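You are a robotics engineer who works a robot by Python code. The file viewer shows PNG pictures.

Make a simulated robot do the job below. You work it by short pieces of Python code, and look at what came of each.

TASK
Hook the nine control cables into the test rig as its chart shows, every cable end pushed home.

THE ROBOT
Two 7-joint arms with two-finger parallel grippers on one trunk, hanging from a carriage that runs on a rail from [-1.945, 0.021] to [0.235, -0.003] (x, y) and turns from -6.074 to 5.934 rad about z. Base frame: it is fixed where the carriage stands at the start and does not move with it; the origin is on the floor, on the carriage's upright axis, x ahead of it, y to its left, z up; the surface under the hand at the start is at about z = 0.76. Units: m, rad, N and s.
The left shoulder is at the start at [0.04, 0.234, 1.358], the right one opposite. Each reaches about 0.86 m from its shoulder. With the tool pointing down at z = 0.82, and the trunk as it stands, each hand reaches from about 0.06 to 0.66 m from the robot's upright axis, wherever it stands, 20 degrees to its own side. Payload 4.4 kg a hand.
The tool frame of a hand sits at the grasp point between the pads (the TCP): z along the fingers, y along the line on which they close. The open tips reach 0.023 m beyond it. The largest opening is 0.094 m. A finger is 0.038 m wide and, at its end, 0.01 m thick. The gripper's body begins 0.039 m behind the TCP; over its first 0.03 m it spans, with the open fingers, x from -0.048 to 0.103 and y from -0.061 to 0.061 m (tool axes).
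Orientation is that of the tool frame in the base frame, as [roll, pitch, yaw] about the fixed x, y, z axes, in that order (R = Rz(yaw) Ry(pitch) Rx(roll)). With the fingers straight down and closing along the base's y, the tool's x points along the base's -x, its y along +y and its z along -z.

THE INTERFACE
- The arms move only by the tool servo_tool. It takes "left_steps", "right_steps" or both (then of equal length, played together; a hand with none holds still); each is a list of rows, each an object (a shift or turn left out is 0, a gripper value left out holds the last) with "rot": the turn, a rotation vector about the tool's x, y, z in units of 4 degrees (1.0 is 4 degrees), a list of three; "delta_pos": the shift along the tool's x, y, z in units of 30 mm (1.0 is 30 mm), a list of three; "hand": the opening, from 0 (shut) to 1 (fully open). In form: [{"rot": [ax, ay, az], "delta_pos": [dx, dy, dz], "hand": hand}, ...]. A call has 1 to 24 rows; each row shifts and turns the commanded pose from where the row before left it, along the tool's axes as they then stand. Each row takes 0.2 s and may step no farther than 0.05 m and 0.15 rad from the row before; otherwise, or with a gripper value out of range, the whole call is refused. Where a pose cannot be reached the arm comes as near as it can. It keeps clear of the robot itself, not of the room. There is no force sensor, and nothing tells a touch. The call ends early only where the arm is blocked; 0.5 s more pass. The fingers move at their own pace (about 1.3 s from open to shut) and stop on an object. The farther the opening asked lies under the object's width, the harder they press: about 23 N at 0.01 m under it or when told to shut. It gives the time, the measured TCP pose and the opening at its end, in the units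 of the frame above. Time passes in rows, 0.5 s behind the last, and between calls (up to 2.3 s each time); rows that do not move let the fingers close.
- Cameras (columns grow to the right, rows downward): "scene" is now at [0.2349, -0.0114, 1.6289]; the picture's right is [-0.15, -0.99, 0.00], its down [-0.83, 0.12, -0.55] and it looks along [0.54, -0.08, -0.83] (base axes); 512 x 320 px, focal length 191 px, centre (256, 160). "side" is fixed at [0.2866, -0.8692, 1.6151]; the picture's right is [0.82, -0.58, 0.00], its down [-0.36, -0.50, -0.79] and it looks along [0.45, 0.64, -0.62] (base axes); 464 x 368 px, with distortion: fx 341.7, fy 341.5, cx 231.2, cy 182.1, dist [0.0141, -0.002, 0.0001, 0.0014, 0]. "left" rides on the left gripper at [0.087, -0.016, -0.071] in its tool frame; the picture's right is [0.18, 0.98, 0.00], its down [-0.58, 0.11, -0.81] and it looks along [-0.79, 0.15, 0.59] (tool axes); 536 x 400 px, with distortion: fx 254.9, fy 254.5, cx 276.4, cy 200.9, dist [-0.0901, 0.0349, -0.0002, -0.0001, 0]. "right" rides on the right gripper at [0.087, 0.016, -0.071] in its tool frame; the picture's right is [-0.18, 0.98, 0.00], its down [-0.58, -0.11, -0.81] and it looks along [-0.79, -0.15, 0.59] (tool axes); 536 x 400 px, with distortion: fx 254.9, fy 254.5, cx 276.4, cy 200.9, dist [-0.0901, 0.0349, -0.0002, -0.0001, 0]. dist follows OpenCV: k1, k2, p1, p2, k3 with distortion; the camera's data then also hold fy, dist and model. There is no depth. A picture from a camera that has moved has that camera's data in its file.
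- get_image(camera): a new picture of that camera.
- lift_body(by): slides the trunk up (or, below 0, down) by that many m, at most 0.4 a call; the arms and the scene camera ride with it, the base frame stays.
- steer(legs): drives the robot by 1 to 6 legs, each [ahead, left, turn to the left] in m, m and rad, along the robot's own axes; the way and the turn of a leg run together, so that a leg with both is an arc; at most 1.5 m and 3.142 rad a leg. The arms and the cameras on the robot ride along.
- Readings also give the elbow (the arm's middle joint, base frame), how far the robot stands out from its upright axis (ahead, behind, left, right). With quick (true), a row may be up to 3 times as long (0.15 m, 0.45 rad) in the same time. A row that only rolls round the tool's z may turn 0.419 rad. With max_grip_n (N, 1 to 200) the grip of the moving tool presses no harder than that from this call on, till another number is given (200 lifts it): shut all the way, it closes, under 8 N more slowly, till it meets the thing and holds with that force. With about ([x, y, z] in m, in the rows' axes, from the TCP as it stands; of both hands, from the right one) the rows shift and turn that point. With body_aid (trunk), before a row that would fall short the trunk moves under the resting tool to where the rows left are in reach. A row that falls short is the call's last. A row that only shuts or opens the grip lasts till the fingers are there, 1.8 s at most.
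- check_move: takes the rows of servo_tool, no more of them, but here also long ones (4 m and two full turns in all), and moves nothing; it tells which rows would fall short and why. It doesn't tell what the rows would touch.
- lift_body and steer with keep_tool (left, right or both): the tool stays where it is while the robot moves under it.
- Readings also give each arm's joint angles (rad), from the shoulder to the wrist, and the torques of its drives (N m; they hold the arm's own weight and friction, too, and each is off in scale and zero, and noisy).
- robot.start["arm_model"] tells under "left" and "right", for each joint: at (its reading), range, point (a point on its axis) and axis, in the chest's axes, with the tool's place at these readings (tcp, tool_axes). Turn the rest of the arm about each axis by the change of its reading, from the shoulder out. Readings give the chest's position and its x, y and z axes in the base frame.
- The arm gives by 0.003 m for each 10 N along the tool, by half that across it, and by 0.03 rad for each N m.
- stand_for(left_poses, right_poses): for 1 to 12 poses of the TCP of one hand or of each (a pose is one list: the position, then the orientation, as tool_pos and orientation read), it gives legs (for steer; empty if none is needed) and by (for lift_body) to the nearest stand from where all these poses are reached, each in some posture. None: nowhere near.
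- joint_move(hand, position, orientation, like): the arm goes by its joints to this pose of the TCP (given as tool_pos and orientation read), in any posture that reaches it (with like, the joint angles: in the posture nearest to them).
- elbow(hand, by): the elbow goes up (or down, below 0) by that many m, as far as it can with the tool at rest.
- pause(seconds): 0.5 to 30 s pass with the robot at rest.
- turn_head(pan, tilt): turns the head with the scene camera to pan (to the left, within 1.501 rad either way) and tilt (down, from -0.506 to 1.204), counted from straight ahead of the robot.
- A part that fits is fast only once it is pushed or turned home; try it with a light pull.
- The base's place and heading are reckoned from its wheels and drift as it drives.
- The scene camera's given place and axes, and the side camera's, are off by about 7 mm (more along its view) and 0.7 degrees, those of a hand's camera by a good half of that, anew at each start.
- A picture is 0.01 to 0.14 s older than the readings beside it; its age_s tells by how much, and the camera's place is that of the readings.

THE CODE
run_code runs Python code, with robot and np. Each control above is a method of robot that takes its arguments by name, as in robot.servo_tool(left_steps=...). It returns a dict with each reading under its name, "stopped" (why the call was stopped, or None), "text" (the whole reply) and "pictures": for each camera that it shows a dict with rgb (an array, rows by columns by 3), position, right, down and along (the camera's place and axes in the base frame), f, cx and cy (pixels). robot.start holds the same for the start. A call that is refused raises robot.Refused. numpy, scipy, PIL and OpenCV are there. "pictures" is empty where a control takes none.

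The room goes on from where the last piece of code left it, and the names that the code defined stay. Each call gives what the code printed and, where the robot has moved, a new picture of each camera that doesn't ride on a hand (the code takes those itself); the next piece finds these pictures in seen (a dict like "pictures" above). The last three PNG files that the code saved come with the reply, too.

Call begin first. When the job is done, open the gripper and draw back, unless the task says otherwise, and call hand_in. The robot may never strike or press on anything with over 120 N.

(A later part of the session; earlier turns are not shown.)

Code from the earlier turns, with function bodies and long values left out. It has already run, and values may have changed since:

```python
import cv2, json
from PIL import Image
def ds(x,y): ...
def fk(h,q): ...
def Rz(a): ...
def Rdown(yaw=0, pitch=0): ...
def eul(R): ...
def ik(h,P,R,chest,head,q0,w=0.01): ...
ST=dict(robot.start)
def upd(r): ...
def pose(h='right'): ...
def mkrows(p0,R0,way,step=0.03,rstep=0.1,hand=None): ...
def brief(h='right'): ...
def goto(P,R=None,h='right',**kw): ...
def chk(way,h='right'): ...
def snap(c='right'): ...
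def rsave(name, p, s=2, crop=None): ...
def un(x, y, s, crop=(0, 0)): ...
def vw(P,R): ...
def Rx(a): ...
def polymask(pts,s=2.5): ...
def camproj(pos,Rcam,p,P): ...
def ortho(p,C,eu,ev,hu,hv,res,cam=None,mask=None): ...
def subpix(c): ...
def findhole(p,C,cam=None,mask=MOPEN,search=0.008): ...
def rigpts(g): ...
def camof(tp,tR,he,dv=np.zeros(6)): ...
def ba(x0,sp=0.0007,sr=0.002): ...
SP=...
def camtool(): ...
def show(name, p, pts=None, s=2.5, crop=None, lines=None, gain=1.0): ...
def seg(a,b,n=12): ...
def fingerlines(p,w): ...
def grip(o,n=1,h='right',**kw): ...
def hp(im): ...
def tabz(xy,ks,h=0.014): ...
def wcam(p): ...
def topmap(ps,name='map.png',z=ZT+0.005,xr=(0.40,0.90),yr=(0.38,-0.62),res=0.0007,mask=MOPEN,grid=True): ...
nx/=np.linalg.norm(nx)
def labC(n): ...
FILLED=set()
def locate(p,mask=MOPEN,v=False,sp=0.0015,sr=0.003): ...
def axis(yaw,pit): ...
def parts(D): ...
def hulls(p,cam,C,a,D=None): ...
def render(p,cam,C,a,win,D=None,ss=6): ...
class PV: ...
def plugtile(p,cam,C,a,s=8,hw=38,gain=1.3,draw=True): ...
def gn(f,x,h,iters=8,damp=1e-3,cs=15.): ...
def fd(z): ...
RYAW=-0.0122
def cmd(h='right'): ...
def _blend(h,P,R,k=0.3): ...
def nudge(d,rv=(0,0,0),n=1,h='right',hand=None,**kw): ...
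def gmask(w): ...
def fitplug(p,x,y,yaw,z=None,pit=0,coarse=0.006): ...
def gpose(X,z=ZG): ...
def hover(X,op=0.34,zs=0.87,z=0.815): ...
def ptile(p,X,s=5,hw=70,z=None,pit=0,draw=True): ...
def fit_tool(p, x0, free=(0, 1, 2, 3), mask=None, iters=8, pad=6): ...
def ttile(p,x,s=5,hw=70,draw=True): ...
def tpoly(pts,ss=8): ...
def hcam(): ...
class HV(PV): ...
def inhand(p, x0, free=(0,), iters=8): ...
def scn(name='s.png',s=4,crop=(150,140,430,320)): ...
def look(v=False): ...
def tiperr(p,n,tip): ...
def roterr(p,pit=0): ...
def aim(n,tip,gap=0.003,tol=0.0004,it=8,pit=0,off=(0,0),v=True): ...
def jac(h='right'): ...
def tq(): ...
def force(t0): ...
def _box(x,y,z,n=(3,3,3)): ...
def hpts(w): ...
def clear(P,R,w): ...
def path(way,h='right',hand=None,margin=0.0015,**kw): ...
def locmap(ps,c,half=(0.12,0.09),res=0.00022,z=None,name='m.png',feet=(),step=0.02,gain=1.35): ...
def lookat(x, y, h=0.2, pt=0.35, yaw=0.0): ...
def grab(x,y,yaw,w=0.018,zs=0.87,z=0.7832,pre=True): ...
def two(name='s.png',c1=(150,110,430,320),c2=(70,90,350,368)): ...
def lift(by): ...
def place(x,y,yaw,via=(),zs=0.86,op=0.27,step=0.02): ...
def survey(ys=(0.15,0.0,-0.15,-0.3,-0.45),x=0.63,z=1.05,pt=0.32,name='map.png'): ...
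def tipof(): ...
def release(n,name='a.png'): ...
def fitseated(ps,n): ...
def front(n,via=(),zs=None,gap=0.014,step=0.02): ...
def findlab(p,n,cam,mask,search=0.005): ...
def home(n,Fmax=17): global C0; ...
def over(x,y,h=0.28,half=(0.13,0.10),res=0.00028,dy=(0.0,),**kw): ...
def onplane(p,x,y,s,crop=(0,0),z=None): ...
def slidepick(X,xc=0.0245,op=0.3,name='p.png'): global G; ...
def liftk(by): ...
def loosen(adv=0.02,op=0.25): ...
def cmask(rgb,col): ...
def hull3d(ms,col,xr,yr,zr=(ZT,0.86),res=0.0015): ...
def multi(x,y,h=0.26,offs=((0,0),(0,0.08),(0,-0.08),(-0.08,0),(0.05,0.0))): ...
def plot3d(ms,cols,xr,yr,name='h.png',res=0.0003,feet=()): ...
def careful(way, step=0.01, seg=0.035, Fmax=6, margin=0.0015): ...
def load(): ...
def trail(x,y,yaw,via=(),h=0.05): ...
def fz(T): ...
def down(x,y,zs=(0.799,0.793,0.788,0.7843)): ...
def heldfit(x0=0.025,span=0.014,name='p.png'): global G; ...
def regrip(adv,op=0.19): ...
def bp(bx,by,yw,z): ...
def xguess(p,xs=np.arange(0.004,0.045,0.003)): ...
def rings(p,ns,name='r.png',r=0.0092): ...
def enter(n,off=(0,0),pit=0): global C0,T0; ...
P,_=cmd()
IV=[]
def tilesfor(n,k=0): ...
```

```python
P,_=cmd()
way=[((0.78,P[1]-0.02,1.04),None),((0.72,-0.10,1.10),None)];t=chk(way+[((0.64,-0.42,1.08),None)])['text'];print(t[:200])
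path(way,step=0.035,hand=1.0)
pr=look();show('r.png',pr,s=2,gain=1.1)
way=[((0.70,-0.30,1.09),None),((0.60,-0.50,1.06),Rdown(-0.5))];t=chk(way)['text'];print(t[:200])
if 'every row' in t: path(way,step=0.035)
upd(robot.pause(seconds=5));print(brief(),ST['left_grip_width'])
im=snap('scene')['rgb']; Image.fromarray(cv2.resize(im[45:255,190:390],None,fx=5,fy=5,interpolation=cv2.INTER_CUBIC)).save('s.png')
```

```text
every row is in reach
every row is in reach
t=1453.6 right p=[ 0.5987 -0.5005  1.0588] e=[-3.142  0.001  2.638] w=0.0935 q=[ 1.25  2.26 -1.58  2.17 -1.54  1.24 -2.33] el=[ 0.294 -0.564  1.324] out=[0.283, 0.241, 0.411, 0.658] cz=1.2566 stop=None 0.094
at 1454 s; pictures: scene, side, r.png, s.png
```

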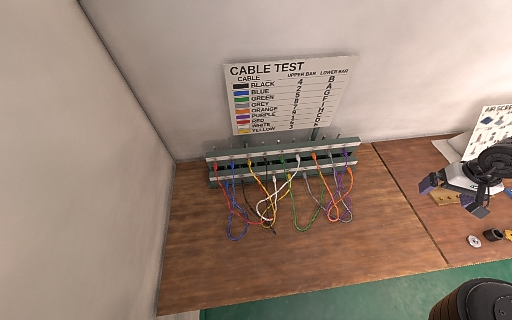

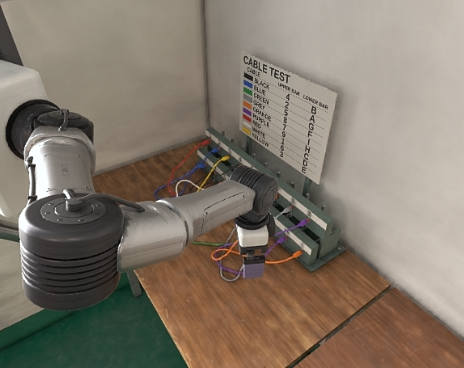

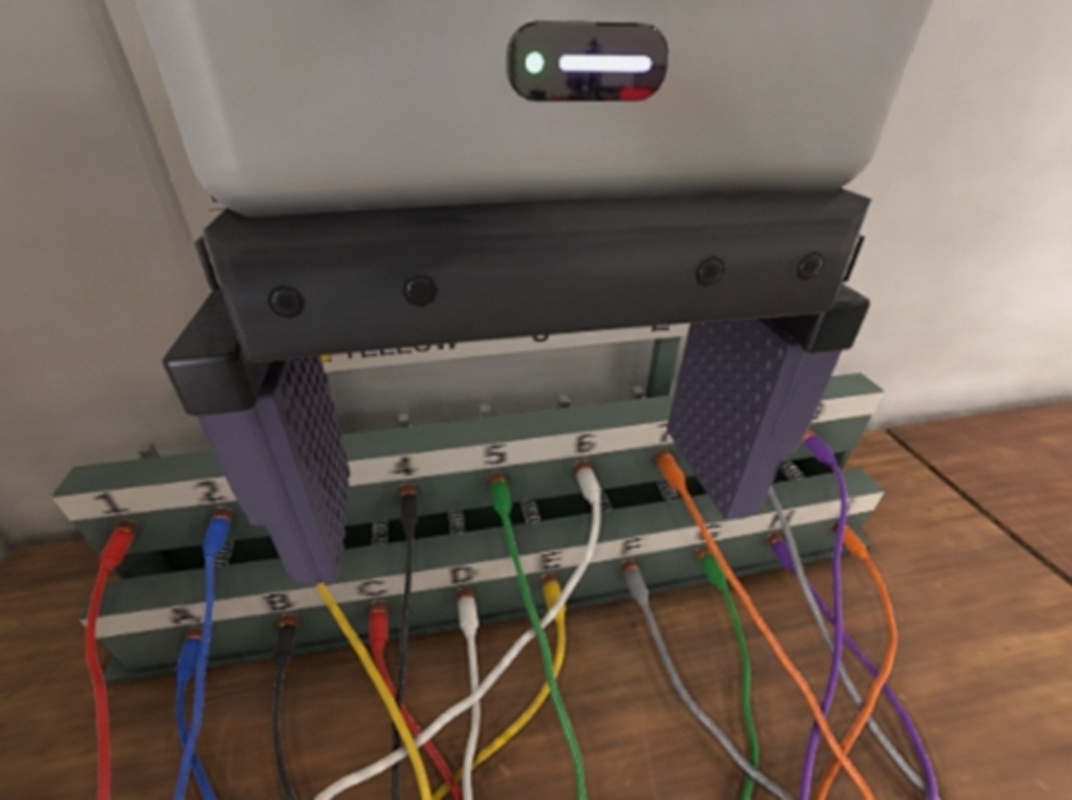

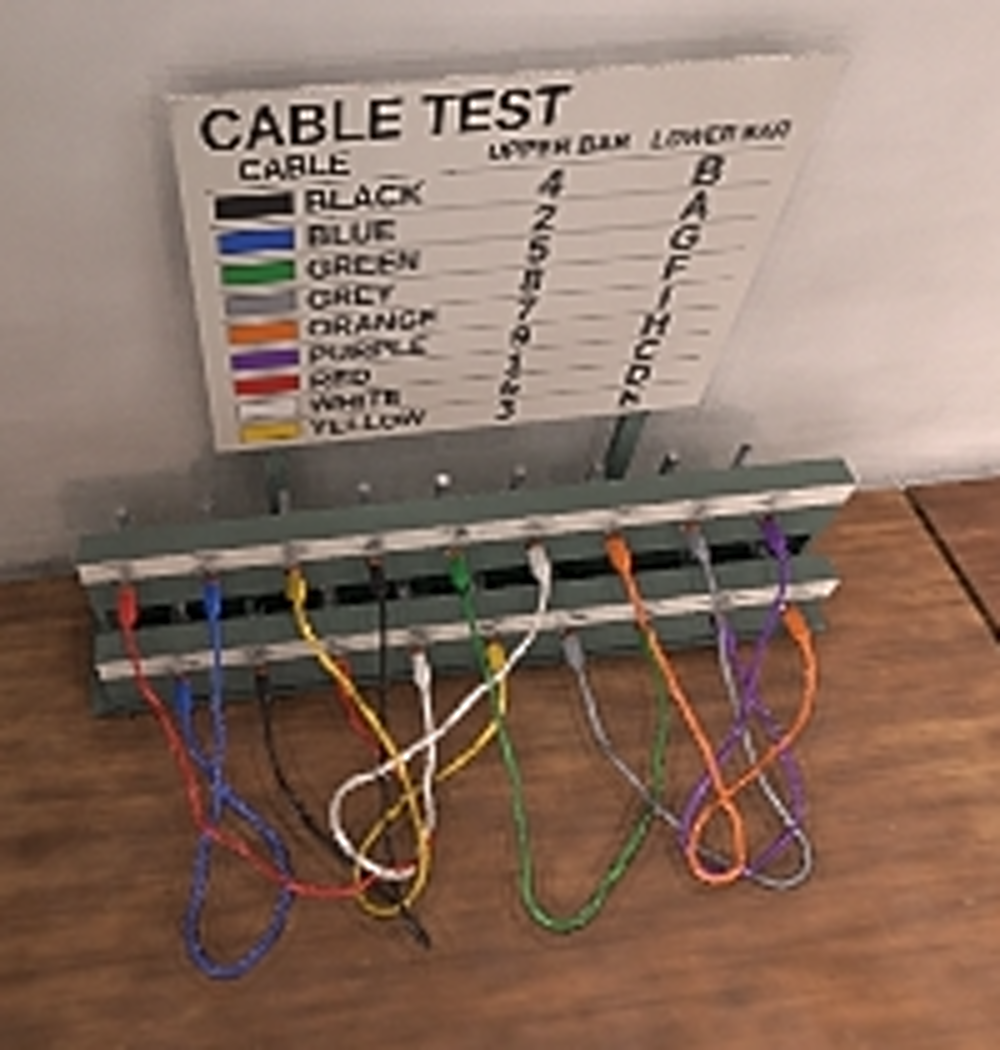

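Request:
hand_in()

```text
Handed in.
```

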